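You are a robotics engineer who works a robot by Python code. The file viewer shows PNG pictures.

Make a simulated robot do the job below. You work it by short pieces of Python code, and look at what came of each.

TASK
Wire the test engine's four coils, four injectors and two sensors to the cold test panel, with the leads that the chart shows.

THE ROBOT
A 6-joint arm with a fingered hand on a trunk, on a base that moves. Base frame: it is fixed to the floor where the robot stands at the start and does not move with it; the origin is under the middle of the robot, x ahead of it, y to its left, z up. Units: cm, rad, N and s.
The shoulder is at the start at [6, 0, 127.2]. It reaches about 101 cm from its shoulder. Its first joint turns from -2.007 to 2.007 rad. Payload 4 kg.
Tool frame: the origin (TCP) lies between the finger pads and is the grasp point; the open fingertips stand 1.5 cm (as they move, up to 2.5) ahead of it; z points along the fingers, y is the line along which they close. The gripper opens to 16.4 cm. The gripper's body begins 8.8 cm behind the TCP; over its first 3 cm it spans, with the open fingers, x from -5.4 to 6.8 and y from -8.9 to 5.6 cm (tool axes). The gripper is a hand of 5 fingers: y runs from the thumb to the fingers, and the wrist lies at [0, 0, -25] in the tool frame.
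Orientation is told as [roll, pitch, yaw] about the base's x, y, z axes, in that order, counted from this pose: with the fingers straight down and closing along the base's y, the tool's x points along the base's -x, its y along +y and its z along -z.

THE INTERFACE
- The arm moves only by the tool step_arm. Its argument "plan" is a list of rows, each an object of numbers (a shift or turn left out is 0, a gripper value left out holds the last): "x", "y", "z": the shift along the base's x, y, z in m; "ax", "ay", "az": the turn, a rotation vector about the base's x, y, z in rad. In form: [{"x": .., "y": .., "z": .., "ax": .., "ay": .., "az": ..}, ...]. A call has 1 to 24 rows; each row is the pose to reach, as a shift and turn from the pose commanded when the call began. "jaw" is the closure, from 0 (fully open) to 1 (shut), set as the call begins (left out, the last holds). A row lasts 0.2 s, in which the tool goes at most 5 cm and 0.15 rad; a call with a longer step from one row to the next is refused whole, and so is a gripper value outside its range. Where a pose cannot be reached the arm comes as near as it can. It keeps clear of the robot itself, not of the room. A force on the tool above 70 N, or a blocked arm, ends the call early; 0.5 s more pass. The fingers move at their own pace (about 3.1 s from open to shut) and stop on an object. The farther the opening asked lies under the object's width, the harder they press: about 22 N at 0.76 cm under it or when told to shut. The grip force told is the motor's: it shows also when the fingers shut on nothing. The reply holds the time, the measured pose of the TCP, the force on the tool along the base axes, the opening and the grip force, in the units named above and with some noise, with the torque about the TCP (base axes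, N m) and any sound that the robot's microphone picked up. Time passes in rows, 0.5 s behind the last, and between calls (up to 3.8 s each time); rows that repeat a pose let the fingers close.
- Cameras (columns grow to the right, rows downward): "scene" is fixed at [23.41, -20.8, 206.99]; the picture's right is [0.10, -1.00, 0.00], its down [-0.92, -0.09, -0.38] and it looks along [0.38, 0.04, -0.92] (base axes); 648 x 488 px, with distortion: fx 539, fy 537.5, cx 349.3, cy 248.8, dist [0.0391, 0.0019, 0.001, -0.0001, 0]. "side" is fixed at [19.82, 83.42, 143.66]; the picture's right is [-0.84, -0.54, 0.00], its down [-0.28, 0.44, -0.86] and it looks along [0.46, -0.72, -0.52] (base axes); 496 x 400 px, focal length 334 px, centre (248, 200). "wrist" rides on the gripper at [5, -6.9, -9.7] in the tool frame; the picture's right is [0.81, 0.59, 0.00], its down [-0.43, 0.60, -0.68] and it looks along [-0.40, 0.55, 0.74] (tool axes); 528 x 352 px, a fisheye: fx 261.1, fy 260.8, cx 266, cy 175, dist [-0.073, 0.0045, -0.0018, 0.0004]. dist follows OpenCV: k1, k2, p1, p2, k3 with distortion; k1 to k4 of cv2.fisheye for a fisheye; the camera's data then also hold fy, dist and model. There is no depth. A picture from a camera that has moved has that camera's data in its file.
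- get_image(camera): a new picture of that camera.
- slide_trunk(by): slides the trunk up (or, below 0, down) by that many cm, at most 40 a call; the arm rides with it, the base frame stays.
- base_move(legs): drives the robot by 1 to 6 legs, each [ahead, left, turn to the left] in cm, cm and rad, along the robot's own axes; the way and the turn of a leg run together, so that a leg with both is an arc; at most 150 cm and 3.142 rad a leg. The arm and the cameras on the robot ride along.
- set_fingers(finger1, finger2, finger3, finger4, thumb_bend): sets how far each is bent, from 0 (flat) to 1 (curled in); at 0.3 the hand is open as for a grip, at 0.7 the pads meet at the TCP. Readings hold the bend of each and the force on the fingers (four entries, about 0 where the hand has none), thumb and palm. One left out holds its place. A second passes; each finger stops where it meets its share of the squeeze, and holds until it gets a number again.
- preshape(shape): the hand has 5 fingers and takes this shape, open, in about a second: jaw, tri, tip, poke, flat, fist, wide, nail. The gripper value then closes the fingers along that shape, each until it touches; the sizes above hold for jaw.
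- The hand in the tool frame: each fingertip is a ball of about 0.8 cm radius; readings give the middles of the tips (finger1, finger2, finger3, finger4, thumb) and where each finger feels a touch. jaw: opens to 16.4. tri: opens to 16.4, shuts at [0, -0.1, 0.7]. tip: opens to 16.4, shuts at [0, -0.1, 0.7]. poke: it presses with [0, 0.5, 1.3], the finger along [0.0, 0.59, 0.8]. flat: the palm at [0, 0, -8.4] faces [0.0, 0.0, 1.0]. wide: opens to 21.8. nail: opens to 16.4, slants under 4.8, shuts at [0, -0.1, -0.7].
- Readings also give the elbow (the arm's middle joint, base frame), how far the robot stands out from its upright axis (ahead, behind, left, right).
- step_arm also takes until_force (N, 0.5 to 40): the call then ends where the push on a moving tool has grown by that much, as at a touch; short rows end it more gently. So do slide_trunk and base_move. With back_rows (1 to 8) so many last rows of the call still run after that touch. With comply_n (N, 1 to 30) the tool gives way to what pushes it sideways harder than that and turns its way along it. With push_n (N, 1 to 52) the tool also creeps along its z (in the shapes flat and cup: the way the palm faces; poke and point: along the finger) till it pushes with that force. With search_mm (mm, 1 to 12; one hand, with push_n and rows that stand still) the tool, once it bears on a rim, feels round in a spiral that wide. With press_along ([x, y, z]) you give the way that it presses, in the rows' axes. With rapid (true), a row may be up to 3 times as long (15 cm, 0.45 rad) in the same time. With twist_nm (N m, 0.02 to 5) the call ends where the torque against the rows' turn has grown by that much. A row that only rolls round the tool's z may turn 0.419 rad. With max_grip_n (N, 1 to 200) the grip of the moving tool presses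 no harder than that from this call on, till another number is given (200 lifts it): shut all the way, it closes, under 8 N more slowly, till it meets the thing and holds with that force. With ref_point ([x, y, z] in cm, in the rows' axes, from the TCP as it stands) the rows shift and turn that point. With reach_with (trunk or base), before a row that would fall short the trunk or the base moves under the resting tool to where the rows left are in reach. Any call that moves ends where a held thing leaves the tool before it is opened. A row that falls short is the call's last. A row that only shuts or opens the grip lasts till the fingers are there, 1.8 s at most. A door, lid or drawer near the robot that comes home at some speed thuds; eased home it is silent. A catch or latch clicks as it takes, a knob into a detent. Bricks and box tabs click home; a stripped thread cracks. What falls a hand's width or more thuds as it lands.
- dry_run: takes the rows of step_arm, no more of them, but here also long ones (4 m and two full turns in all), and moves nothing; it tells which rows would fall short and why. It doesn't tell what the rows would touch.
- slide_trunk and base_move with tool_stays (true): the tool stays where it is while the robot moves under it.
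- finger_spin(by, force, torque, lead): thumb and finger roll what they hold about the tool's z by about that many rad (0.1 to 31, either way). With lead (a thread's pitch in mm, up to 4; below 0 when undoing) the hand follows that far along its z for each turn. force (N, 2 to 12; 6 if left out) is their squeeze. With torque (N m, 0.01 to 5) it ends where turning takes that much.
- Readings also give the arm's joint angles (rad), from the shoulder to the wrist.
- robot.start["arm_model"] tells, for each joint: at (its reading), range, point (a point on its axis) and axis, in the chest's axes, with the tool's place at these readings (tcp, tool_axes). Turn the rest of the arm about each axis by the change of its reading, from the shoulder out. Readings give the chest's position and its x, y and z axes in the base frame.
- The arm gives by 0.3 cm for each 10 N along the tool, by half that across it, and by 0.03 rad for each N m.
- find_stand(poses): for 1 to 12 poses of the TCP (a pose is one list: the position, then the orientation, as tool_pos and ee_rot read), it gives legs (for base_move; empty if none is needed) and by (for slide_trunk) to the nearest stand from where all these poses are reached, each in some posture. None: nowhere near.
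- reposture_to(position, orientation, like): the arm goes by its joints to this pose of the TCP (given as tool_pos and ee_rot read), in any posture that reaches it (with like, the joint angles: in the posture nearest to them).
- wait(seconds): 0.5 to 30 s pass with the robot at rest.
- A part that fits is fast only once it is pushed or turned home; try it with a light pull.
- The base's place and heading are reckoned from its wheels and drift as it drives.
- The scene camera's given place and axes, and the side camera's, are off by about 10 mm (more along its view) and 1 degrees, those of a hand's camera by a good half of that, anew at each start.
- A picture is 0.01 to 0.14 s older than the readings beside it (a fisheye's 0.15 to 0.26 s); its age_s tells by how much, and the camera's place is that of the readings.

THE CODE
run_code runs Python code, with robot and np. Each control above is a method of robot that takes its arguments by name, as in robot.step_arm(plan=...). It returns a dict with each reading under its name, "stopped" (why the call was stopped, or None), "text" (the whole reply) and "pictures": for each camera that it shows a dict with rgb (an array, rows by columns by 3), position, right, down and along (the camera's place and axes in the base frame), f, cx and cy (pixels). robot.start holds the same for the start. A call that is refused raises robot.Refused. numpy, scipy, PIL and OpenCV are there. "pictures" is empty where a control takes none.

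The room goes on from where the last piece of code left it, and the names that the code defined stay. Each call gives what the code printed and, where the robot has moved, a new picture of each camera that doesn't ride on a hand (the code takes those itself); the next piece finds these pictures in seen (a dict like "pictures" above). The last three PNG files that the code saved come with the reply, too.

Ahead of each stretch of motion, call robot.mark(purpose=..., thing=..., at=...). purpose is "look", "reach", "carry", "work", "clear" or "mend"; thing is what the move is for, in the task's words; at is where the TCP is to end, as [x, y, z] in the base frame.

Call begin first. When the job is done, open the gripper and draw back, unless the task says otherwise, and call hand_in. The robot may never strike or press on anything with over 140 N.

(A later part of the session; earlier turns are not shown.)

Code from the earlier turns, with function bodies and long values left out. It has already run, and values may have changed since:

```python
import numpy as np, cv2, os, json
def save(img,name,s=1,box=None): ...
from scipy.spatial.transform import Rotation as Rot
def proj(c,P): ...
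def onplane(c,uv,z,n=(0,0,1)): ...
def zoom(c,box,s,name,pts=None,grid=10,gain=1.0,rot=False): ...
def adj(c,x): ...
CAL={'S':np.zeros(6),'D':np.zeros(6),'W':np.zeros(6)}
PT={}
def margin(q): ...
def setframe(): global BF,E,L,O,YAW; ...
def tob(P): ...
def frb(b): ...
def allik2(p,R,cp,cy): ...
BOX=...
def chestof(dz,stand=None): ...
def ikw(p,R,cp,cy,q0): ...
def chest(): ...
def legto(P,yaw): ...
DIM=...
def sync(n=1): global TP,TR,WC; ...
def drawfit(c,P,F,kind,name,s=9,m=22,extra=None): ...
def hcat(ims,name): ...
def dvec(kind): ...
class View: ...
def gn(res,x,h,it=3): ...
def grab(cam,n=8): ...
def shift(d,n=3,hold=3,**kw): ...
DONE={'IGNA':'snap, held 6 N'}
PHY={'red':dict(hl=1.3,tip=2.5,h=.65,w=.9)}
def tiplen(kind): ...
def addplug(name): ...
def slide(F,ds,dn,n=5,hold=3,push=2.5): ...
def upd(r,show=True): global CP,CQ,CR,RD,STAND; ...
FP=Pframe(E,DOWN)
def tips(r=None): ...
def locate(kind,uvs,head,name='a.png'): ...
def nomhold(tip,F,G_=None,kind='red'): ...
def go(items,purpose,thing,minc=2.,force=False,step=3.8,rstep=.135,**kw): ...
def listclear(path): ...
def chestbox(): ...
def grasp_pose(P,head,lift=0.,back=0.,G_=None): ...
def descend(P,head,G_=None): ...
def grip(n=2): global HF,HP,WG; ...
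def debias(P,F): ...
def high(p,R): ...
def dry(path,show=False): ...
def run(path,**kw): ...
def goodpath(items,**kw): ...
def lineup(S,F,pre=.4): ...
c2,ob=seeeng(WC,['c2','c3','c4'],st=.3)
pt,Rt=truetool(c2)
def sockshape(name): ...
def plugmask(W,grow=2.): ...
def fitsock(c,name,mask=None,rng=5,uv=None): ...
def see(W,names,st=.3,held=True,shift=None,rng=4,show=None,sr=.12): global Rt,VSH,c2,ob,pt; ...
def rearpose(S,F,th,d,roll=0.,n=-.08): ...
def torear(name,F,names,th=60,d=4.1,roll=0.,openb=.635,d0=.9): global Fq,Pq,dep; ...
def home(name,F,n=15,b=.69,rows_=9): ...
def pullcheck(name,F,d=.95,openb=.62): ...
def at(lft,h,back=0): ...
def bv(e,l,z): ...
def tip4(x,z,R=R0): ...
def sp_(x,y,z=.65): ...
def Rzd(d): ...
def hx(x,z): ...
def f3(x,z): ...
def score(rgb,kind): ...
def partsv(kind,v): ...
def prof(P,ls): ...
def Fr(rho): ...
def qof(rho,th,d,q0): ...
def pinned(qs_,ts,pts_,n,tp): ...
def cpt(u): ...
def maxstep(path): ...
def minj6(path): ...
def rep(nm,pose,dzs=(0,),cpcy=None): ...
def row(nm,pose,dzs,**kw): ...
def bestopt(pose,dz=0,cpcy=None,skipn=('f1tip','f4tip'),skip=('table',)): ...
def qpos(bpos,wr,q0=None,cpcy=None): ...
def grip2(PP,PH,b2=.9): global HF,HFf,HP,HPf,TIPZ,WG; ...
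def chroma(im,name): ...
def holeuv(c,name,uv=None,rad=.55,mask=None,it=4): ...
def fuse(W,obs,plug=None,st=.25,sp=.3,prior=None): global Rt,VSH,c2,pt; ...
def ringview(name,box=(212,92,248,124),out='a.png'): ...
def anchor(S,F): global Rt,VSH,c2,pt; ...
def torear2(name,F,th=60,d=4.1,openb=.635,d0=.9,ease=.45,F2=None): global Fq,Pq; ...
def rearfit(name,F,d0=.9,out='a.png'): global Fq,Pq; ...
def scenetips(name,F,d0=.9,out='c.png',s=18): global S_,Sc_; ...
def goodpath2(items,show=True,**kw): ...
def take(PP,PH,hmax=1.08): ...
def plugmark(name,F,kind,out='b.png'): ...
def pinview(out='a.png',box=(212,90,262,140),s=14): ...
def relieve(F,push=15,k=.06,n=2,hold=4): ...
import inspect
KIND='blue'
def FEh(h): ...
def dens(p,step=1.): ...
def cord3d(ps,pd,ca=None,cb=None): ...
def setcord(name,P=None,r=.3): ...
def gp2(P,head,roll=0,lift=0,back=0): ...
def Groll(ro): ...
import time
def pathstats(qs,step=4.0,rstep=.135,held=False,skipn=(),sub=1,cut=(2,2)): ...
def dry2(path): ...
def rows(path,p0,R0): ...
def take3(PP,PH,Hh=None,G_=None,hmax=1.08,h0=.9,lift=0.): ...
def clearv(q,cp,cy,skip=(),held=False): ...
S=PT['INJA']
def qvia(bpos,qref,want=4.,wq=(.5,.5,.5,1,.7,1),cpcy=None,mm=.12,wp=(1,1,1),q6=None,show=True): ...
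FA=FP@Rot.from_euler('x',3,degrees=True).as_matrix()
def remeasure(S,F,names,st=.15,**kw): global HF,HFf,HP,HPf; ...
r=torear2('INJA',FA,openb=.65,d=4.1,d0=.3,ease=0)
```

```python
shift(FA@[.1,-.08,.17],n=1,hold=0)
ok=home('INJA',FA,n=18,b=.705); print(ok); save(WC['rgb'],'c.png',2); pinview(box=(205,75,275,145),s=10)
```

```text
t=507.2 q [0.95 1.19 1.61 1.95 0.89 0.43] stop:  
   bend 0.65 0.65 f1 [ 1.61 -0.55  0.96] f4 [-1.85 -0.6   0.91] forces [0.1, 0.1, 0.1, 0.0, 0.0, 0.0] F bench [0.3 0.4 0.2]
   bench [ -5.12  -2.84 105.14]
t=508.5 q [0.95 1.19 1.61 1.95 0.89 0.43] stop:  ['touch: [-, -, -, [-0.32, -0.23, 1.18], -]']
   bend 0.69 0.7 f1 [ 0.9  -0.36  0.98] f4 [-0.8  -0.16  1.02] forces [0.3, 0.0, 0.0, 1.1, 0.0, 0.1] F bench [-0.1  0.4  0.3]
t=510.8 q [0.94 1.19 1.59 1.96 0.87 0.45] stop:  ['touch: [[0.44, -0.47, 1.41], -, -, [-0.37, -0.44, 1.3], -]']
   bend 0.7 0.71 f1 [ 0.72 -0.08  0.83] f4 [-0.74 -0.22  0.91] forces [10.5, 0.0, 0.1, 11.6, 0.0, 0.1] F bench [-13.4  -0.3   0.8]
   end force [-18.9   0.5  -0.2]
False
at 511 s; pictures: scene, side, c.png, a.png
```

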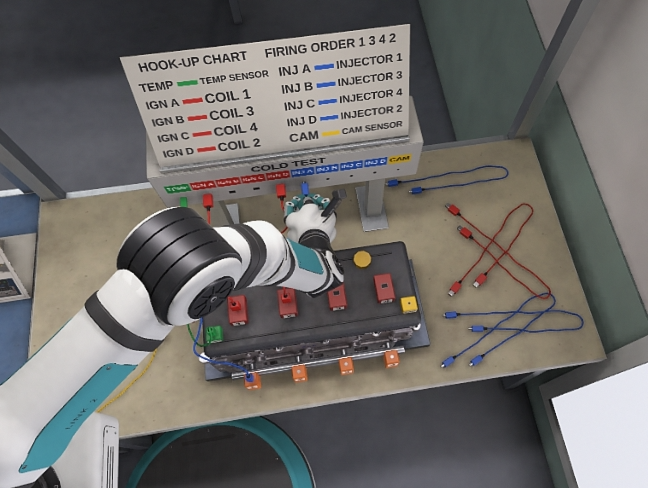

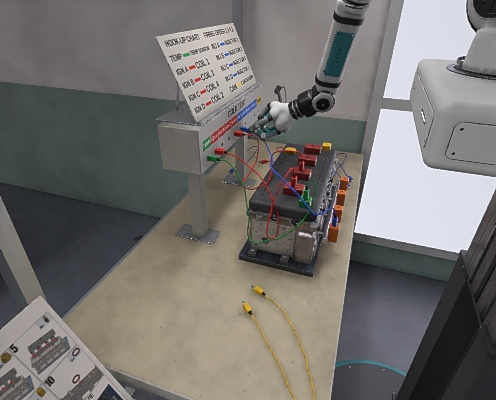

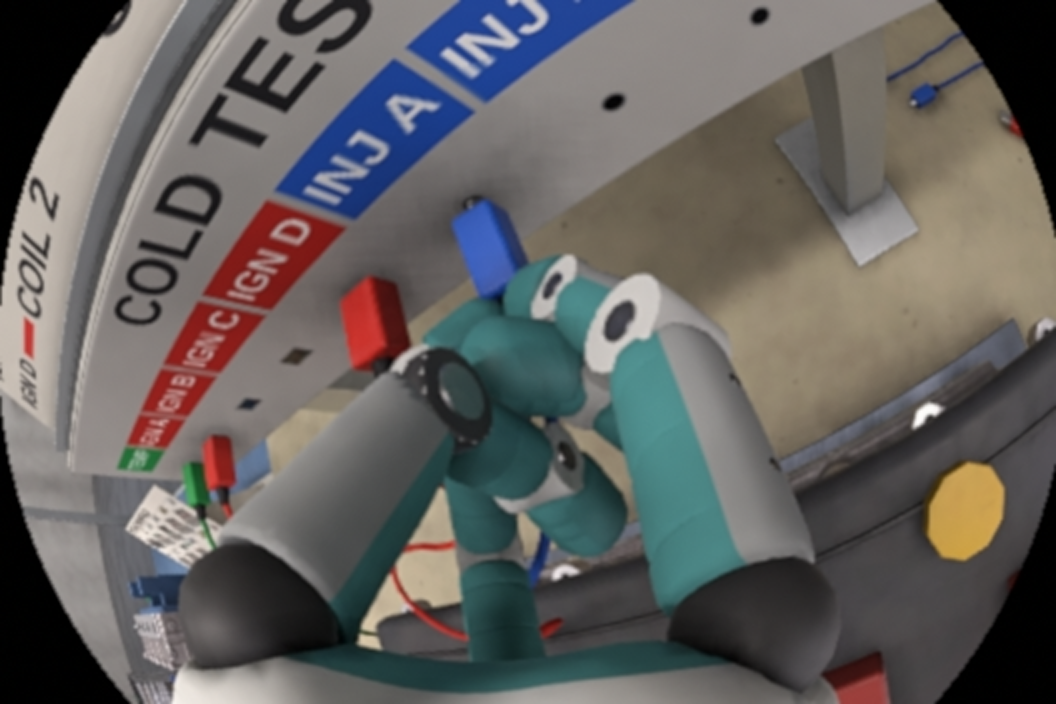

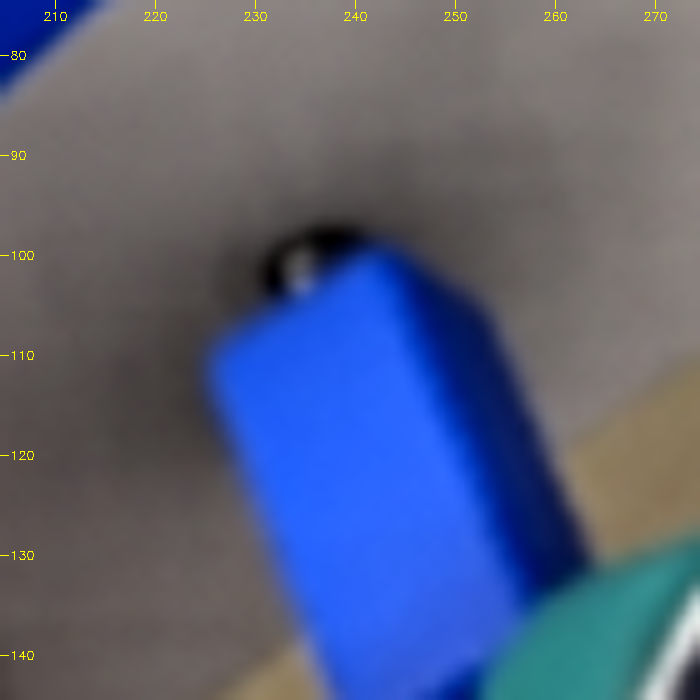

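```python
sync(12); see(WC,['INJB','INJC','IGNC'],st=.15,rng=4,held=False)
def tiltfit(name,F,d0,out='a.png',sr=(6,8,5)):
    """the plug pivots about its barrel in the socket: fit depth and angles only"""
    S=PT[name]; c=dict(c2); vw=View(c,KIND); v=dvec(KIND); L=tiplen(KIND); c0=np.array(DIM[KIND].get('co',[0,0]))
    def pose(x):
        Fq=F@Rot.from_rotvec(np.radians(x[3:6])).as_matrix(); return S+F@[0,x[1],x[2]]+Fq[:,0]*(x[0]-L),Fq,v,c0+x[6:]
    x0=np.r_[d0,np.zeros(7)]; x=x0.copy(); sg=np.r_[.2,.05,.03,sr,.5,.5]
    for sig in (3,2,1.3,1,1):
        vw.prep(*pose(x),sig); x,sd,cost=gn(lambda y:np.r_[vw.res(*pose(y)),(y-x0)/sg],x,[.004]*3+[.1]*3+[.05,.05],2)
    P,Fq=pose(x)[:2]; back=(P-Fq[:,0]*PHY[KIND]['hl']-S)@F; tipc=(pt+Rt@tips().mean(0)-S)@F
    print('   depth %.2f'%x[0],'off',x[1:3].round(2),'angles',x[3:6].round(1),'sd',sd[:6].round(2),'cost',round(float(cost)*1e3),'back',back.round(2),'tips mid',tipc.round(2))
    drawfit(c,P,Fq,KIND,out,8); return x,back,tipc
tiltfit('INJA',FA,.35)
D_=grab('side',32); Dc_=adj(D_,CAL['D']); S_=grab('scene',32); Sc_=adj(S_,CAL['S'])
P0=S-E*(2.25-.35); hcat([drawfit(Dc_,P0,FA,KIND,None,24,8),drawfit(Sc_,P0,FA,KIND,None,20,8)],'b.png')
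```

```text
view shift (bench) [-0.04  0.09 -0.08] rot [ 0.03 -0.02  0.04] sd [0.04 0.04 0.03] res {'INJB': [-0.0, -0.0], 'INJC': [-0.0, -0.0], 'IGNC': [0.1, 0.1]}
   total view shift [ 0.05  0.36 -0.03]
   depth 0.36 off [0.01 0.02] angles [3.1 3.8 0.1] sd [0.03 0.02 0.03 0.84 0.69 0.46] cost 20 back [-3.18 -0.    0.24] tips mid [-3.72 -0.06  0.09]
at 511 s; pictures: a.png, b.png
```

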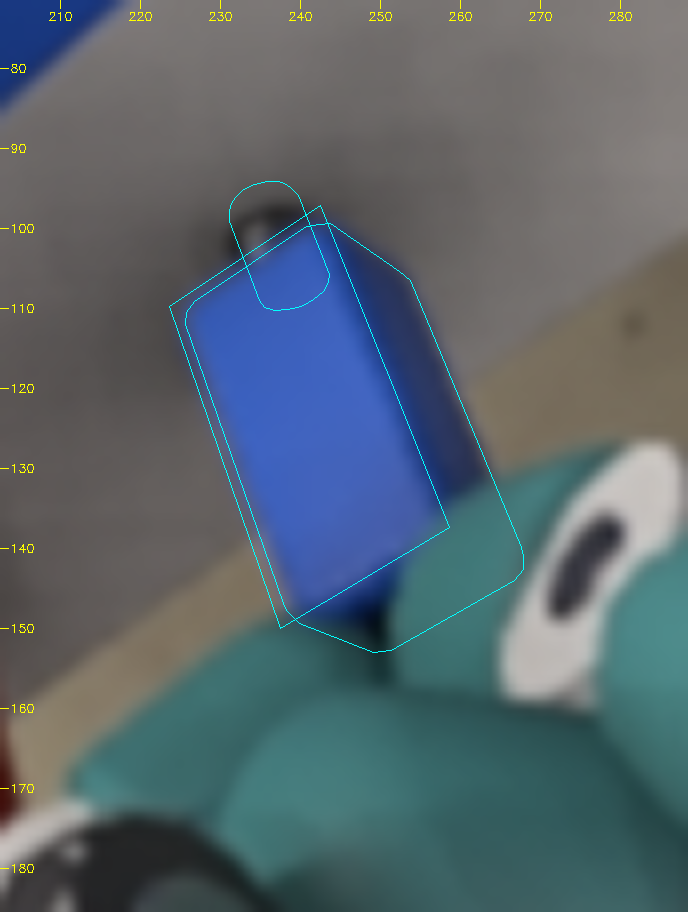

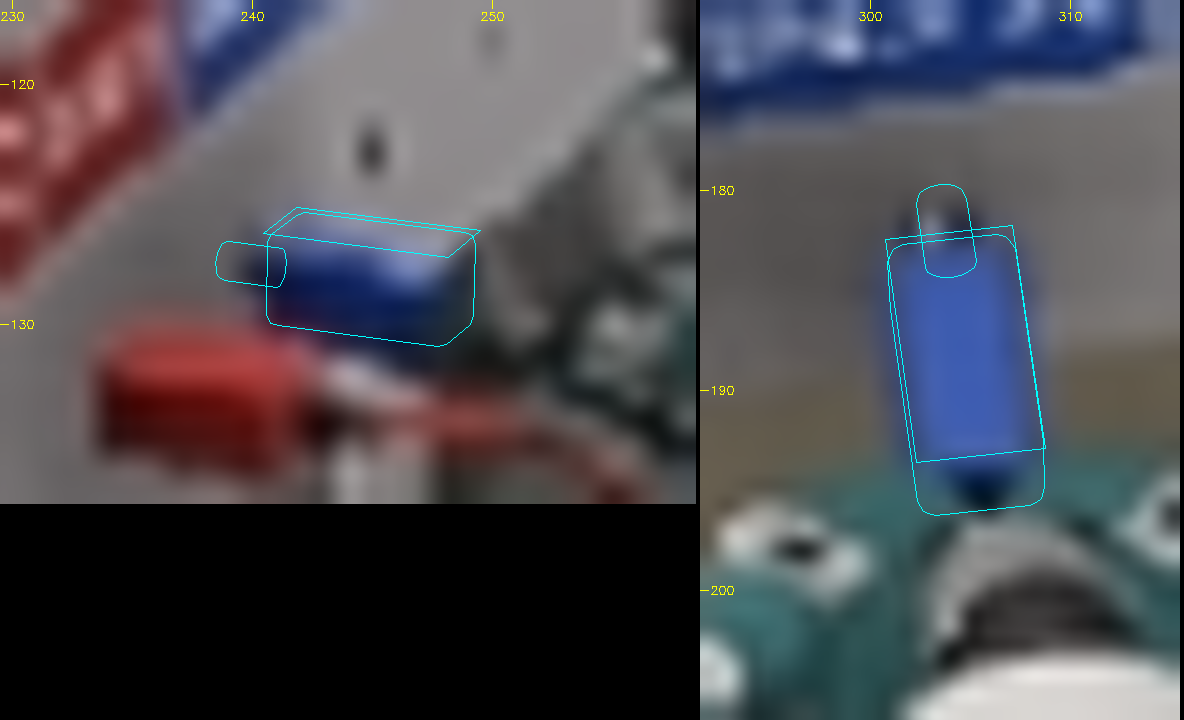

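```python
r=slide(FA,0.03,-.38,n=4,hold=4,push=20); print([l for l in r['text'].split('\n') if 'heard' in l or 'force' in l]); pinview(box=(205,75,275,145),s=10)
```

```text
t=512.7 q [0.93 1.19 1.59 1.95 0.87 0.46] stop:  ['touch: [[0.41, -0.53, 1.31], -, -, [-0.43, -0.64, 1.25], -]', 'heard: snap']
   bend 0.7 0.7 f1 [ 0.71 -0.25  0.9 ] f4 [-0.7  -0.39  0.92] forces [10.9, 0.0, 0.0, 11.0, 0.0, 0.0] F bench [-17.9  -1.    0.5]
   moved [ 0.27 -0.01 -0.3 ]
['wrist_force: [-17.5, -6.0, 0.4]', 'mean force: [-17.19, -5.26, 0.52]', 'grip_force: 11.0', 'finger forces: [10.9, 0.0, 0.0, 11.0, 0.0, 0.0]', 'heard: snap']
at 513 s; pictures: scene, side, a.png
```

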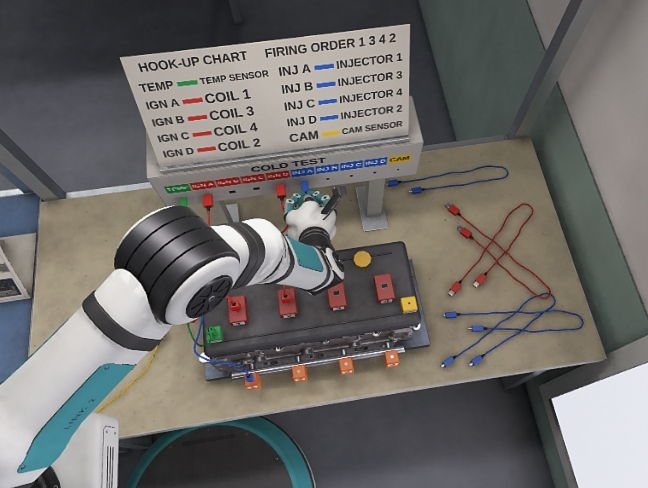

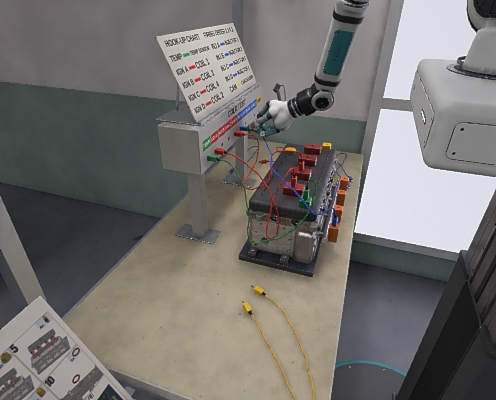

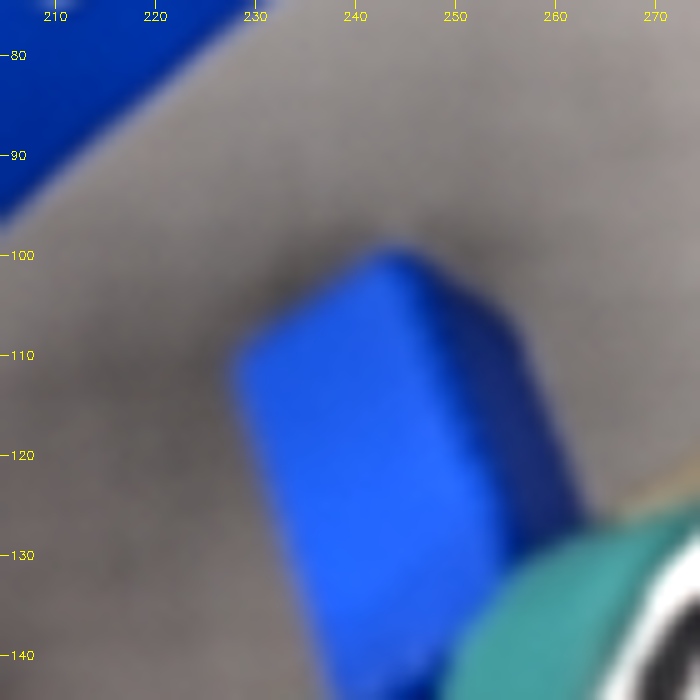

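```python
DONE['INJA']='snap'; addplug('INJA')
Wp=pullcheck('INJA',FA,d=1.15,openb=.635); pinview(box=(205,65,275,135),s=8)
print({k:(np.round(v[0],1).tolist(),np.round(v[1],1).tolist()) for k,v in BOX.items() if '~' not in k})
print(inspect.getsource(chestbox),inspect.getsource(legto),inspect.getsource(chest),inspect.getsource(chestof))
```

```text
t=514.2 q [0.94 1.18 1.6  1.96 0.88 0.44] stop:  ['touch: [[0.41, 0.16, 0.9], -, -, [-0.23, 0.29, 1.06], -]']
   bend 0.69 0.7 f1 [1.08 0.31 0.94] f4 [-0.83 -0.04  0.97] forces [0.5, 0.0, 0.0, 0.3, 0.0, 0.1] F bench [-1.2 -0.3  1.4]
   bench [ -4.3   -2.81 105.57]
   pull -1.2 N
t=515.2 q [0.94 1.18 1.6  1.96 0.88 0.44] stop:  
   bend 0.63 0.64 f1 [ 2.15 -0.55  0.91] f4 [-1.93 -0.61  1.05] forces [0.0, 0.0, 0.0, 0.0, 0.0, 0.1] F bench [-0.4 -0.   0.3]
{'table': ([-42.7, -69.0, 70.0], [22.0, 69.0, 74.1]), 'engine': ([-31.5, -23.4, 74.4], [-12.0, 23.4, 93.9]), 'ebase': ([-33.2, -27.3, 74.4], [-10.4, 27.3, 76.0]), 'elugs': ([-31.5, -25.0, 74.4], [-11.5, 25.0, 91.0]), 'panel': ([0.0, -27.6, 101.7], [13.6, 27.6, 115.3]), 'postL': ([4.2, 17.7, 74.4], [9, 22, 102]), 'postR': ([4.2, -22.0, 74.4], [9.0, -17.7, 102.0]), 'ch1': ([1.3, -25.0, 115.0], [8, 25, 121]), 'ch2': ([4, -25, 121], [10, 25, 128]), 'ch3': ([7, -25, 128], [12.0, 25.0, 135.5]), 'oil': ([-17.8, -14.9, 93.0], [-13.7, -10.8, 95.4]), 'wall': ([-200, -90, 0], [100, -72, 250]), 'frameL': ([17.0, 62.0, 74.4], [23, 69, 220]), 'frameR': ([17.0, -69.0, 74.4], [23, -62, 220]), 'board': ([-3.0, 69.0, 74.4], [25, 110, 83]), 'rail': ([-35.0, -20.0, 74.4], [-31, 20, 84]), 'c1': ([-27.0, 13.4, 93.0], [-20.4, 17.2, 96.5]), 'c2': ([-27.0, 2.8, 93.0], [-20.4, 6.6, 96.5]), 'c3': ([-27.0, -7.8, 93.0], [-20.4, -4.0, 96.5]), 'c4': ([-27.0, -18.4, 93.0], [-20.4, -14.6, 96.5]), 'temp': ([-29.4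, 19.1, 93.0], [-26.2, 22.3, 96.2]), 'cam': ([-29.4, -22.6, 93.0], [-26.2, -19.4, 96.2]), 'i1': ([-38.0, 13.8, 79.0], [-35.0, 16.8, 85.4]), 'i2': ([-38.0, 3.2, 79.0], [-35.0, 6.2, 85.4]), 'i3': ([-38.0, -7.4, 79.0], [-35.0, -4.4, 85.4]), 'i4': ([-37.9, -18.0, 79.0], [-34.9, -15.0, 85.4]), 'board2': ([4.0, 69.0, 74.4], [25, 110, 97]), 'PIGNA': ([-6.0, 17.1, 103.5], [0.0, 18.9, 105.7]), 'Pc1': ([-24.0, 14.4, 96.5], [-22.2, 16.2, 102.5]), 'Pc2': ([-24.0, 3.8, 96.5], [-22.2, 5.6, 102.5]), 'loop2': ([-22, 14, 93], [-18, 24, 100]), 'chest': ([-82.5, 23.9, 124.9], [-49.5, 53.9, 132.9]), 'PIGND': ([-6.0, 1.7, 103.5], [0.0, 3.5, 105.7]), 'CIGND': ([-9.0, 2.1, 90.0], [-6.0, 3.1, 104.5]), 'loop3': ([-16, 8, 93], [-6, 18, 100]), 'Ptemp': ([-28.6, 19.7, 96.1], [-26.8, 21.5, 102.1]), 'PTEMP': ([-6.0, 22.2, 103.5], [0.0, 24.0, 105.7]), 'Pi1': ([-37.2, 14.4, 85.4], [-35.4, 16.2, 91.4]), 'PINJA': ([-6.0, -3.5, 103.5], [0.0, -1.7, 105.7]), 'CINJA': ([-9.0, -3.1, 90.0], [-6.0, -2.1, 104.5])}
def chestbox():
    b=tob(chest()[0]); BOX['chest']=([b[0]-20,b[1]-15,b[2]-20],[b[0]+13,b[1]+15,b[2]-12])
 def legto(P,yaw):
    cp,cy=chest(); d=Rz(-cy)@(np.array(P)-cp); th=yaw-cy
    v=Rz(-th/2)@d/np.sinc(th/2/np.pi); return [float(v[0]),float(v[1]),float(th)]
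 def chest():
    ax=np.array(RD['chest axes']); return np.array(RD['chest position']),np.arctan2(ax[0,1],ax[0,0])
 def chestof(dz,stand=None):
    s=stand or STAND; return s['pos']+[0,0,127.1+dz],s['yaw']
at 515 s; pictures: scene, side, a.png
```

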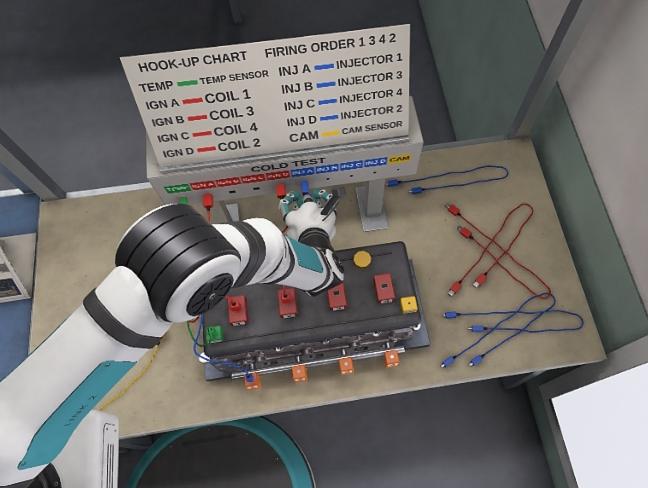

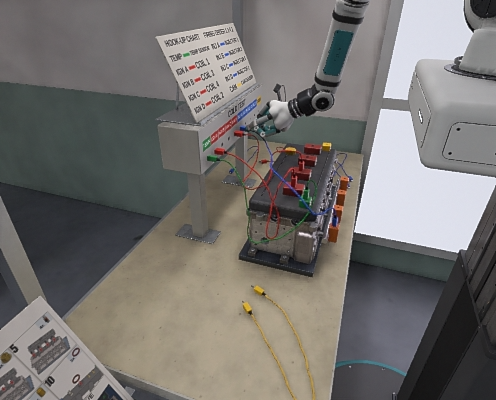

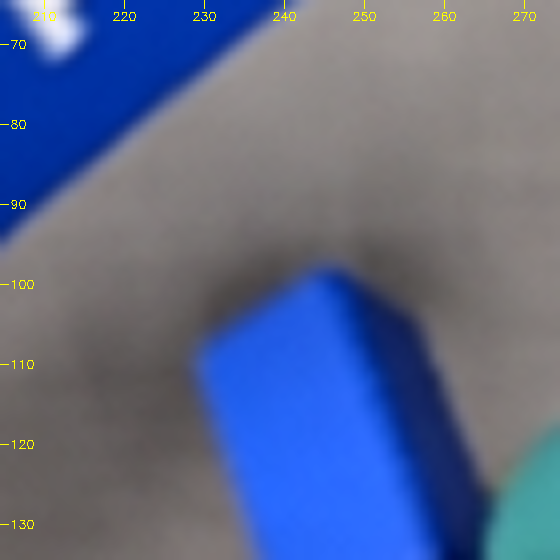

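```python
def standof(e,l,dz=0,dyaw=0): return frb(np.array([e,l,144.87+dz])),np.radians(YAW+dyaw)
def withchest(cp):
    b=tob(cp); BOX['chest']=([b[0]-20,b[1]-15,b[2]-20],[b[0]+13,b[1]+15,b[2]-12])
def sols(pose,cpcy,skip=('table',),mm=0.):
    cp,cy=cpcy; out=[]
    for s in allik2(pose[0],pose[1],cp,cy):
        q=np.array(s[0] if isinstance(s,tuple) else s); m=float(margin(q).min())
        if m>=mm: out.append((m,q,float(clearv(q,cp,cy,skip).min())))
    return out
def feas(poses,cpcy,skip=('table',)):
    """best score over alternatives; each alternative is a list of poses reached on one branch"""
    best=(-9,None,None)
    for nm,ps in poses:
        for m,q,cl in sols(ps[0],cpcy,skip):
            ms=[m]; cls=[cl]; q2=q
            for a,b in zip(ps[:-1],ps[1:]):
                for u in (.34,.67,1.):
                    p=a[0]+(b[0]-a[0])*u; R=Rot.from_rotvec(Rot.from_matrix(b[1]@a[1].T).as_rotvec()*u).as_matrix()@a[1]
                    q2,e=ikw(p,R,cpcy[0],cpcy[1],q2); ms.append(min(margin(q2).min(),abs(q2[4])*1.5)-(5 if e>2e-3 else 0))
                cls.append(clearv(q2,cpcy[0],cpcy[1],skip).min())
            sc=min(min(ms),abs(q[4])*1.5,.4)+min(0,min(cls)-.5)*.2
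            if sc>best[0]: best=(round(sc,2),nm,q.round(1).tolist())
    return best
def sockposes(name,Fs,kind): return [(nm,[nomhold(PT[name]+F[:,0]*.6,F,kind=kind),rearpose(PT[name],F,60,3.6)]) for nm,F in Fs]
FPr=lambda ro: FP@Rot.from_euler('x',ro,degrees=True).as_matrix()
TASK={}
for k in ('IGNB','IGNC'): TASK[k]=sockposes(k,[(0,FP)],'red')
for k in ('c3','c4'): TASK[k]=sockposes(k,[(h,FEh(h)) for h in (0,180)],'red'); TASK[k+'S']=sockposes(k,[(h,FEh(h)) for h in (90,-90)],'red')
for k in ('INJB','INJC','INJD','CAM'): TASK[k]=sockposes(k,[(ro,FPr(ro)) for ro in (0,-10,10)],'blue')
TASK['cam']=sockposes('cam',[(h,FEh(h)) for h in range(-150,181,30)],'yellow')
for k in ('i2','i3','i4'): TASK[k]=sockposes(k,[(h,FEh(h)) for h in (-60,-40,-20,0,20,40,60)],'blue')
PK=dict(b1a=(13.3,-27.1,90),b1b=(9.9,-33,90),r3a=(2.3,-41.6,41),r3b=(-4.8,-43.2,39),r4a=(-19.2,-37.1,131),r4b=(-18,-44,128),b2a=(-26.2,-34.2,82),b2b=(-30.7,-39.9,81),b3a=(-37.4,-31.2,114),b3b=(-38.2,-37.7,114))
for k,(e,l,h) in PK.items(): TASK[k]=[(0,[grasp_pose(frb(np.array([e,l,74.7])),h+YAW)])]
t0=time.time(); cb=BOX['chest']
def table(stands,keys):
    print(' '*8,' '.join('%-11s'%str(s).replace(' ','') for s in stands))
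    for k in keys:
        out=[]
        for s in stands:
            cc=standof(*s); withchest(cc[0]); b=feas(TASK[k],cc,skip=('table',k.rstrip('S'))); out.append('%5.2f %-5s'%(b[0],b[1]) if b[0]>-1 else '   --      ')
        print('%-8s'%k,' '.join(out))
    BOX['chest']=cb
table([(-62,-25,0),(-62,-25,-25),(-62,-38,0),(-62,-38,-25),(-62,-12,0),(-62,12,0)],list(TASK)); print(time.time()-t0)
```

```text
(-62,-25,0) (-62,-25,-25) (-62,-38,0) (-62,-38,-25) (-62,-12,0) (-62,12,0) 
IGNB      0.40 0      0.40 0      0.40 0      0.40 0      0.40 0        --      
IGNC      0.40 0      0.40 0      0.40 0      0.40 0      0.29 0        --      
c3        0.18 0        --        0.40 0      0.15 0        --        0.16 0    
c3S       0.32 90     0.11 90     0.40 90     0.17 90     0.32 90     0.20 90   
c4          --          --        0.22 0        --          --        0.36 0    
c4S       0.35 -90    0.12 90     0.34 90     0.11 90     0.39 90     0.40 -90  
INJB      0.24 -10    0.15 0      0.40 0      0.40 0      0.06 10     0.36 10   
INJC      0.24 -10    0.11 -10    0.40 0      0.33 -10    0.03 -10    0.40 0    
INJD      0.09 -10    0.06 -10    0.36 -10    0.23 -10    0.07 -10    0.40 0    
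CAM       0.04 10     0.02 -10    0.31 -10    0.15 -10    0.22 10     0.40 0    
cam       0.38 120    0.11 -90    0.38 -60    0.19 -60    0.39 90     0.40 -120 
i2        0.39 -40    0.28 -40    0.38 20     0.35 0      0.40 -40    0.32 60   
i3        0.40 -60    0.13 -60    0.38 -20    0.26 -20    0.31 -60    0.40 40   
i4        0.34 -60   -0.12 -60    0.40 -60    0.20 -60    0.29 60     0.40 40   
b1a         --        0.14 0        --        0.34 0        --          --      
b1b         --        0.18 0        --        0.38 0        --          --      
r3a       0.40 0      0.40 0      0.40 0      0.40 0        --          --      
r3b       0.40 0      0.40 0      0.40 0      0.40 0      0.40 0        --      
r4a       0.40 0      0.40 0      0.40 0      0.40 0        --          --      
r4b       0.20 0      0.32 0      0.40 0      0.40 0        --          --      
b2a       0.40 0      0.40 0      0.40 0      0.27 0      0.40 0        --      
b2b       0.40 0      0.40 0      0.40 0      0.24 0      0.40 0        --      
b3a       0.40 0      0.33 0      0.40 0      0.18 0      0.40 0        --      
b3b       0.40 0      0.40 0      0.40 0      0.22 0      0.40 0        --      
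7.912685871124268
at 515 s; pictures: none, as the robot has not moved
```

```python
S_=grab('scene',24); Sc_=adj(S_,CAL['S']); D_=grab('side',24); Dc_=adj(D_,CAL['D'])
zoom(Sc_,(400,290,648,488),4,'a.png',gain=1.8); zoom(Dc_,(300,150,496,400),4,'b.png',gain=1.8)
for uv in [(527,390),(545,430),(570,487),(500,378),(512,388),(545,372)]: print(uv,tob(onplane(Sc_,uv,0)).round(1))
print(tob(np.array([0,0,0.])),tob(np.array(Sc_['position'])),tob(np.array(Dc_['position'])),tob(np.r_[RD['robot x, y, heading'][:2],0]))
```

```text
(527, 390) [-40.  -73.1   0. ]
(545, 430) [-54.6 -75.5   0. ]
(570, 487) [-73.8 -78.3   0. ]
(500, 378) [-34.3 -64.4   0. ]
(512, 388) [-38.5 -67.9   0. ]
(545, 372) [-34.6 -81.7   0. ]
[-77.52  23.48   0.  ] [-59.29  -3.21 206.49] [-38.34  99.65 143.86] [-62.97  38.72   0.  ]
at 515 s; pictures: a.png, b.png
```

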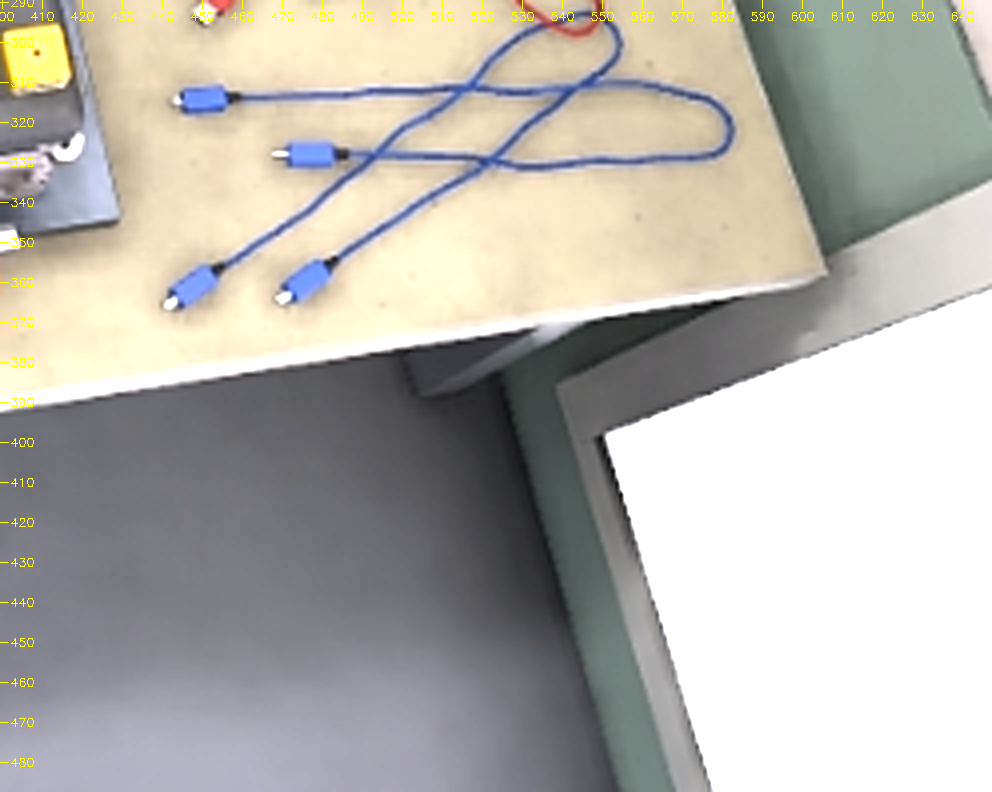

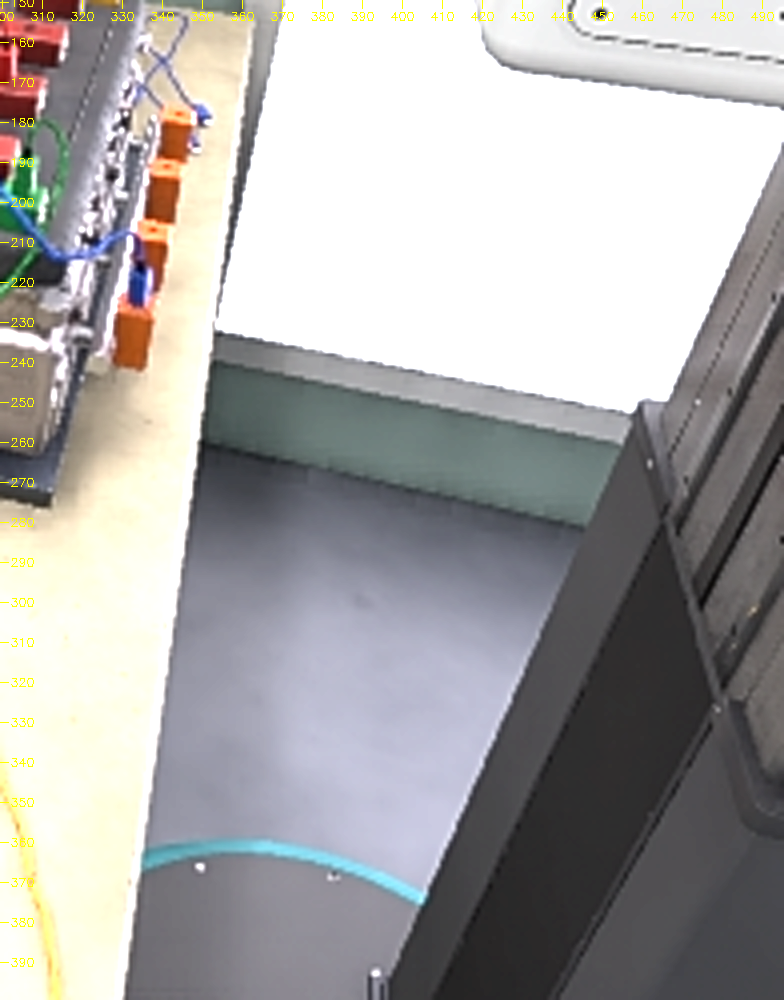

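```python
table([(-63,-35,0),(-63,-35,-12),(-63,-35,-22),(-67,-35,0),(-59,-35,0),(-72,-35,-10)],list(TASK))
print(tob(onplane(Sc_,(524,382),0)),tob(onplane(Sc_,(555,487),0)),tob(onplane(Dc_,(352,261),0)),tob(onplane(Dc_,(444,281),0)))
```

```text
(-63,-35,0) (-63,-35,-12) (-63,-35,-22) (-67,-35,0) (-59,-35,0) (-72,-35,-10)
IGNB      0.40 0      0.40 0      0.40 0      0.40 0      0.40 0      0.40 0    
IGNC      0.40 0      0.40 0      0.40 0      0.40 0      0.40 0      0.40 0    
c3        0.38 0      0.20 0      0.10 0      0.40 0      0.33 0      0.37 0    
c3S       0.40 90     0.27 90     0.19 90     0.40 90     0.34 90     0.40 90   
c4        0.18 0        --          --        0.22 0      0.12 0      0.16 0    
c4S       0.35 90     0.19 90     0.14 90     0.40 90     0.25 90     0.40 90   
INJB      0.40 0      0.40 0      0.36 0      0.40 0      0.39 0      0.40 0    
INJC      0.40 -10    0.39 -10    0.31 -10    0.40 -10    0.35 -10    0.40 -10  
INJD      0.35 -10    0.30 -10    0.22 -10    0.35 -10    0.29 -10    0.39 -10  
CAM       0.23 -10    0.23 -10    0.14 -10    0.21 -10    0.22 -10    0.24 -10  
cam       0.39 120    0.24 120    0.19 120    0.40 -60    0.30 -90    0.37 -60  
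i2        0.38 20     0.38 20     0.37 0      0.40 0      0.31 -20    0.40 -20  
i3        0.40 -40    0.38 -40    0.32 -40    0.40 -40    0.39 -40    0.40 -20  
i4        0.40 -60    0.29 -60    0.16 -60    0.40 -60    0.40 -60    0.40 -60  
b1a         --          --        0.22 0        --          --          --      
b1b         --          --        0.31 0        --          --          --      
r3a       0.40 0      0.40 0      0.40 0      0.40 0      0.40 0      0.40 0    
r3b       0.40 0      0.40 0      0.40 0      0.40 0      0.40 0      0.40 0    
r4a       0.40 0      0.40 0      0.40 0      0.39 0      0.40 0      0.33 0    
r4b       0.40 0      0.40 0      0.40 0      0.24 0      0.40 0      0.22 0    
b2a       0.40 0      0.40 0      0.38 0      0.40 0      0.40 0      0.40 0    
b2b       0.40 0      0.40 0      0.36 0      0.40 0      0.40 0      0.40 0    
b3a       0.40 0      0.40 0      0.28 0      0.40 0      0.40 0      0.40 0    
b3b       0.40 0      0.40 0      0.34 0      0.40 0      0.40 0      0.40 0    
[-37.06 -72.88   0.  ] [-73.04 -73.19   0.  ] [-49.05 -72.9    0.  ] [-101.78  -73.44    0.  ]
at 515 s; pictures: none, as the robot has not moved
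```

```python
S_=grab('scene',48); Sc_=adj(S_,CAL['S'])
zoom(Sc_,(435,190,565,320),9,'a.png',gain=1.2); zoom(Sc_,(435,280,595,380),8,'b.png',gain=1.2)
zoom(Sc_,(380,150,520,205),8,'c.png',gain=1.2)
```

```text
at 515 s; pictures: a.png, b.png, c.png
```

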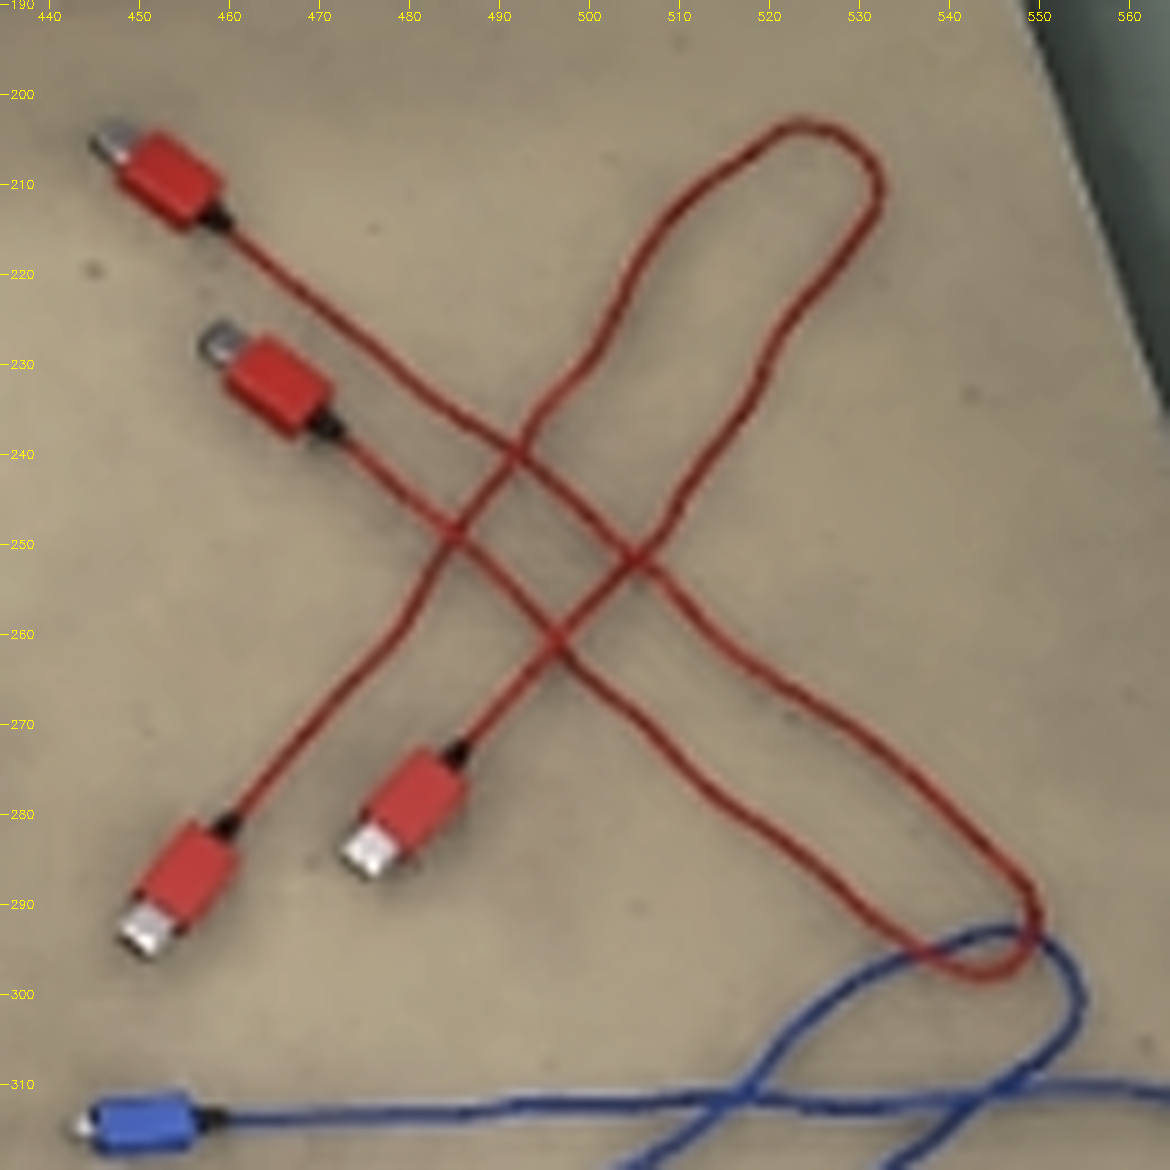

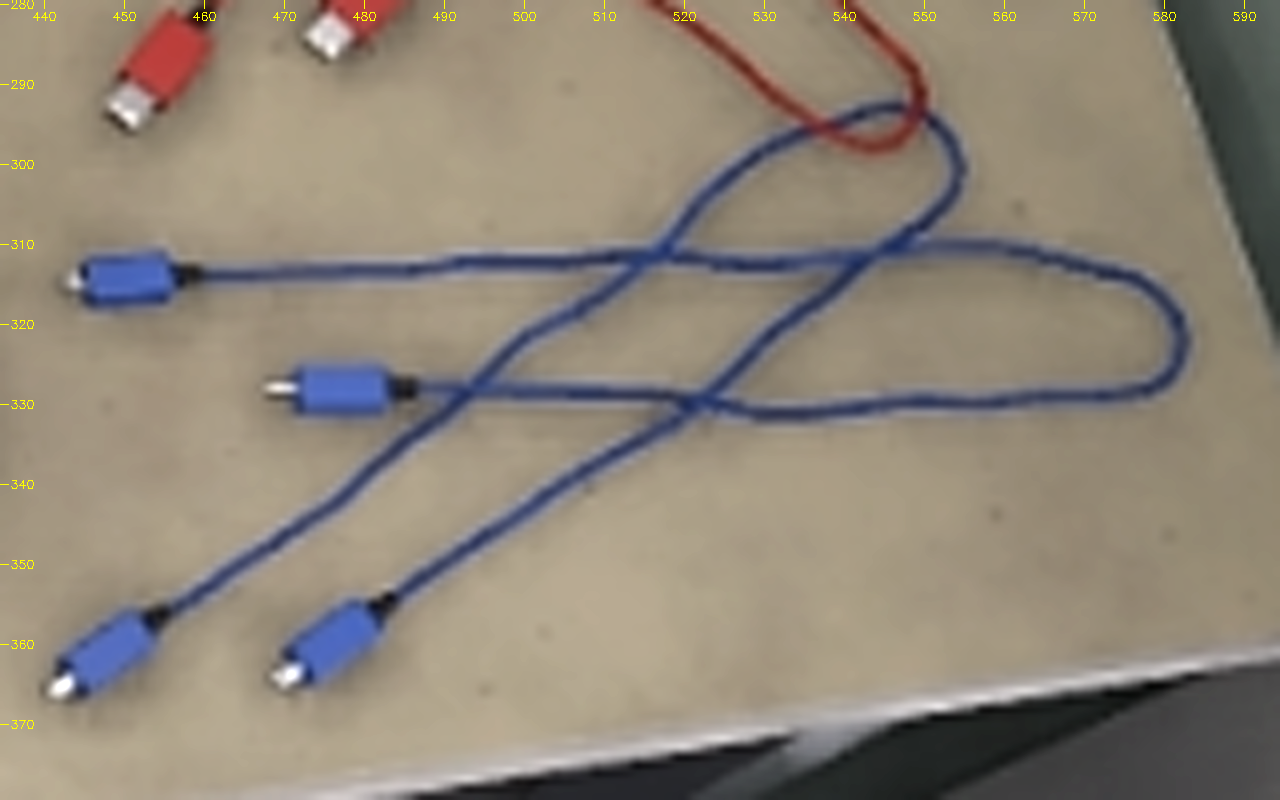

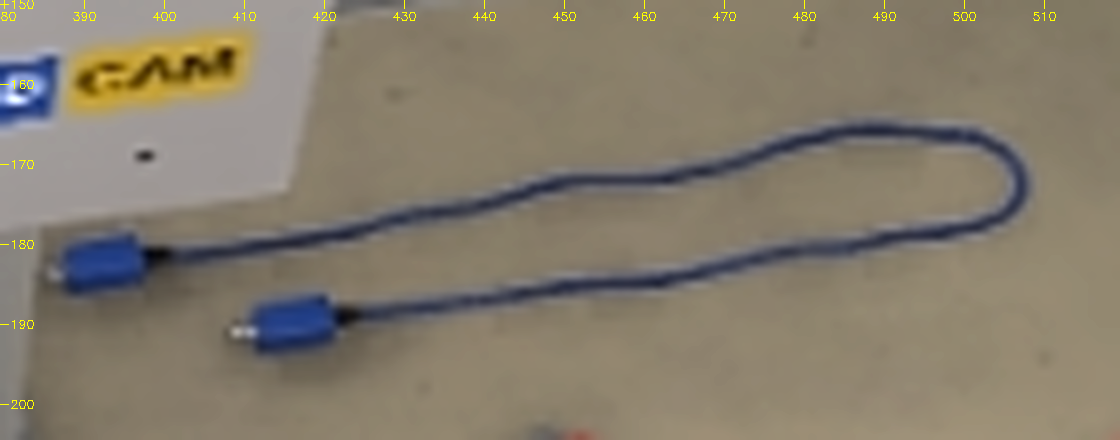

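```python
RS=standof(-65,-35.5); cb=BOX['chest']; withchest(RS[0])
def lst(nm,pose,cc,skip=('table',)): print('%-10s'%nm,' | '.join('%.2f %s cl %.1f sum %.1f'%(m,q.round(2),cl,q[3]+q[5]) for m,q,cl in sols(pose,cc,skip,-.05)))
for k in PK: lst(k,TASK[k][0][1][0],RS)
for k in ('c3','c4','c3S','c4S','IGNB','IGNC'):
    for nm,ps in TASK[k]:
        lst('%s %s'%(k,nm),ps[0],RS,('table',k.rstrip('S'))); lst('   rear',ps[1],RS,('table',k.rstrip('S')))
BOX['chest']=cb; print(CQ)
```

```text
b1a        
b1b        
r3a        0.86 [0.32 1.84 0.9  1.47 0.52 0.74] cl 14.4 sum 2.2 | 0.60 [ 0.32  1.84  0.9  -1.67 -0.52 -2.4 ] cl 14.4 sum -4.1
r3b        0.87 [0.39 1.75 1.2  1.78 0.54 0.34] cl 13.4 sum 2.1 | 0.20 [ 0.39  1.75  1.2  -1.36 -0.54 -2.8 ] cl 13.4 sum -4.2
r4a        0.46 [0.26 1.84 0.92 0.4  0.95 0.26] cl 7.5 sum 0.7 | 0.12 [ 0.26  1.84  0.92 -2.74 -0.95 -2.88] cl 7.5 sum -5.6
r4b        0.34 [0.39 1.91 0.73 0.33 1.07 0.27] cl 9.9 sum 0.6 | 0.05 [ 0.39  1.91  0.73 -2.81 -1.07 -2.87] cl 9.9 sum -5.7
b2a        0.83 [ 0.43  1.7   1.56  1.44  0.59 -0.19] cl 5.9 sum 1.2 | 0.05 [ 0.43  1.7   1.56 -1.7  -0.59  2.95] cl 5.9 sum 1.2
b2b        0.86 [ 0.65  1.7   1.58  1.27  0.56 -0.24] cl 9.3 sum 1.0 | 0.10 [ 0.65  1.7   1.58 -1.87 -0.56  2.91] cl 9.3 sum 1.0
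b3a        0.92 [ 0.34  1.71  1.65  1.09  0.49 -0.33] cl 2.9 sum 0.8 | 0.19 [ 0.34  1.71  1.65 -2.05 -0.49  2.81] cl 2.9 sum 0.8
b3b        0.93 [ 0.54  1.7   1.6   0.78  0.49 -0.2 ] cl 9.3 sum 0.6 | 0.06 [ 0.54  1.7   1.6  -2.37 -0.49  2.94] cl 9.3 sum 0.6
c3 0       -0.01 [-1.11  1.17  2.09 -2.1   1.02 -3.01] cl 4.3 sum -5.1 | 0.40 [-1.11  1.17  2.09  1.04 -1.02  0.13] cl 4.3 sum 1.2
   rear    -0.01 [-0.9   0.93  2.13 -2.12  0.48  3.01] cl 5.1 sum 0.9 | 0.43 [-0.9   0.93  2.13  1.02 -0.48 -0.13] cl 5.1 sum 0.9
c3 180     
   rear    0.17 [-0.55  1.14  1.49  0.32  1.   -2.83] cl 5.1 sum -2.5 | 0.04 [-0.55  1.14  1.49 -2.83 -1.    0.31] cl 5.1 sum -2.5
c4 0       0.16 [-0.91  1.21  2.29 -2.37  1.2  -2.84] cl 2.9 sum -5.2 | 0.22 [-0.91  1.21  2.29  0.77 -1.2   0.3 ] cl 3.0 sum 1.1
   rear    -0.03 [-0.68  0.91  2.33 -2.55  0.61 -3.03] cl 4.0 sum -5.6 | 0.23 [-0.68  0.91  2.33  0.59 -0.61  0.11] cl 4.0 sum 0.7
c4 180     
   rear    0.04 [-0.37  1.07  1.67  0.23  0.91 -2.96] cl 4.4 sum -2.7 | -0.05 [-0.37  1.07  1.67 -2.91 -0.91  0.18] cl 4.4 sum -2.7
c3S 90     0.45 [-0.23  1.17  1.99 -1.33 -0.97 -0.03] cl 2.1 sum -1.4
   rear    0.11 [-0.44  0.94  2.07  1.79  0.48 -2.9 ] cl 5.3 sum -1.1 | 0.49 [-0.44  0.94  2.07 -1.35 -0.48  0.24] cl 5.3 sum -1.1
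c3S -90    
   rear    0.24 [-0.87  1.12  1.55 -0.41  0.94  2.76] cl 3.4 sum 2.3 | 0.13 [-0.87  1.12  1.55  2.73 -0.94 -0.38] cl 3.4 sum 2.3
c4S 90     0.46 [ 0.06  1.17  2.02 -1.6  -0.96 -0.06] cl 2.9 sum -1.7
   rear    -0.04 [-0.17  0.93  2.16  1.65  0.52 -3.04] cl 3.9 sum -1.4 | 0.40 [-0.17  0.93  2.16 -1.49 -0.52  0.1 ] cl 3.9 sum -1.4
c4S -90    0.13 [-0.84  1.3   1.45 -0.61  1.27  2.87] cl 3.1 sum 2.3 | 0.15 [-0.84  1.3   1.45  2.53 -1.27 -0.27] cl 3.1 sum 2.3
   rear    0.20 [-0.72  1.02  1.82 -0.58  0.76  2.81] cl 4.3 sum 2.2 | 0.30 [-0.72  1.02  1.82  2.57 -0.76 -0.34] cl 4.3 sum 2.2
IGNB 0     0.89 [-0.87  1.19  1.24 -1.05  0.53 -1.39] cl 1.0 sum -2.4 | 0.77 [-0.87  1.19  1.24  2.09 -0.53  1.75] cl 1.0 sum 3.8
   rear    0.58 [-0.97  1.29  1.33 -1.81  0.83 -0.59] cl 0.5 sum -2.4 | 0.45 [-0.97  1.29  1.33  1.33 -0.83  2.55] cl 0.5 sum 3.9
IGNC 0     0.96 [-0.81  1.11  1.42 -1.23  0.46 -1.23] cl 1.0 sum -2.5 | 0.96 [-0.81  1.11  1.42  1.91 -0.46  1.91] cl 1.0 sum 3.8
   rear    0.57 [-0.92  1.23  1.51 -1.96  0.84 -0.44] cl 0.5 sum -2.4 | 0.30 [-0.92  1.23  1.51  1.19 -0.84  2.7 ] cl 0.5 sum 3.9
[0.94 1.18 1.6  1.96 0.88 0.44]
at 515 s; pictures: none, as the robot has not moved
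```

```python
im=S_['f32']
def enh(box,ch,s=22):
    x0,y0,x1,y1=box; a=im[y0:y1,x0:x1]; v=a[...,ch] if ch<3 else a.mean(2); lo,hi=np.percentile(v,[.5,97]); v=np.clip((v-lo)/(hi-lo),0,1)
    return np.repeat((cv2.resize(v,None,fx=s,fy=s,interpolation=cv2.INTER_LANCZOS4).clip(0,1)*255).astype(np.uint8)[...,None],3,2)
hcat([enh((474,229,516,272),0,18),enh((474,229,516,272),1,18)],'a.png')
hcat([enh((482,300,556,342),2,14)],'b.png')
```

```text
at 515 s; pictures: a.png, b.png
```

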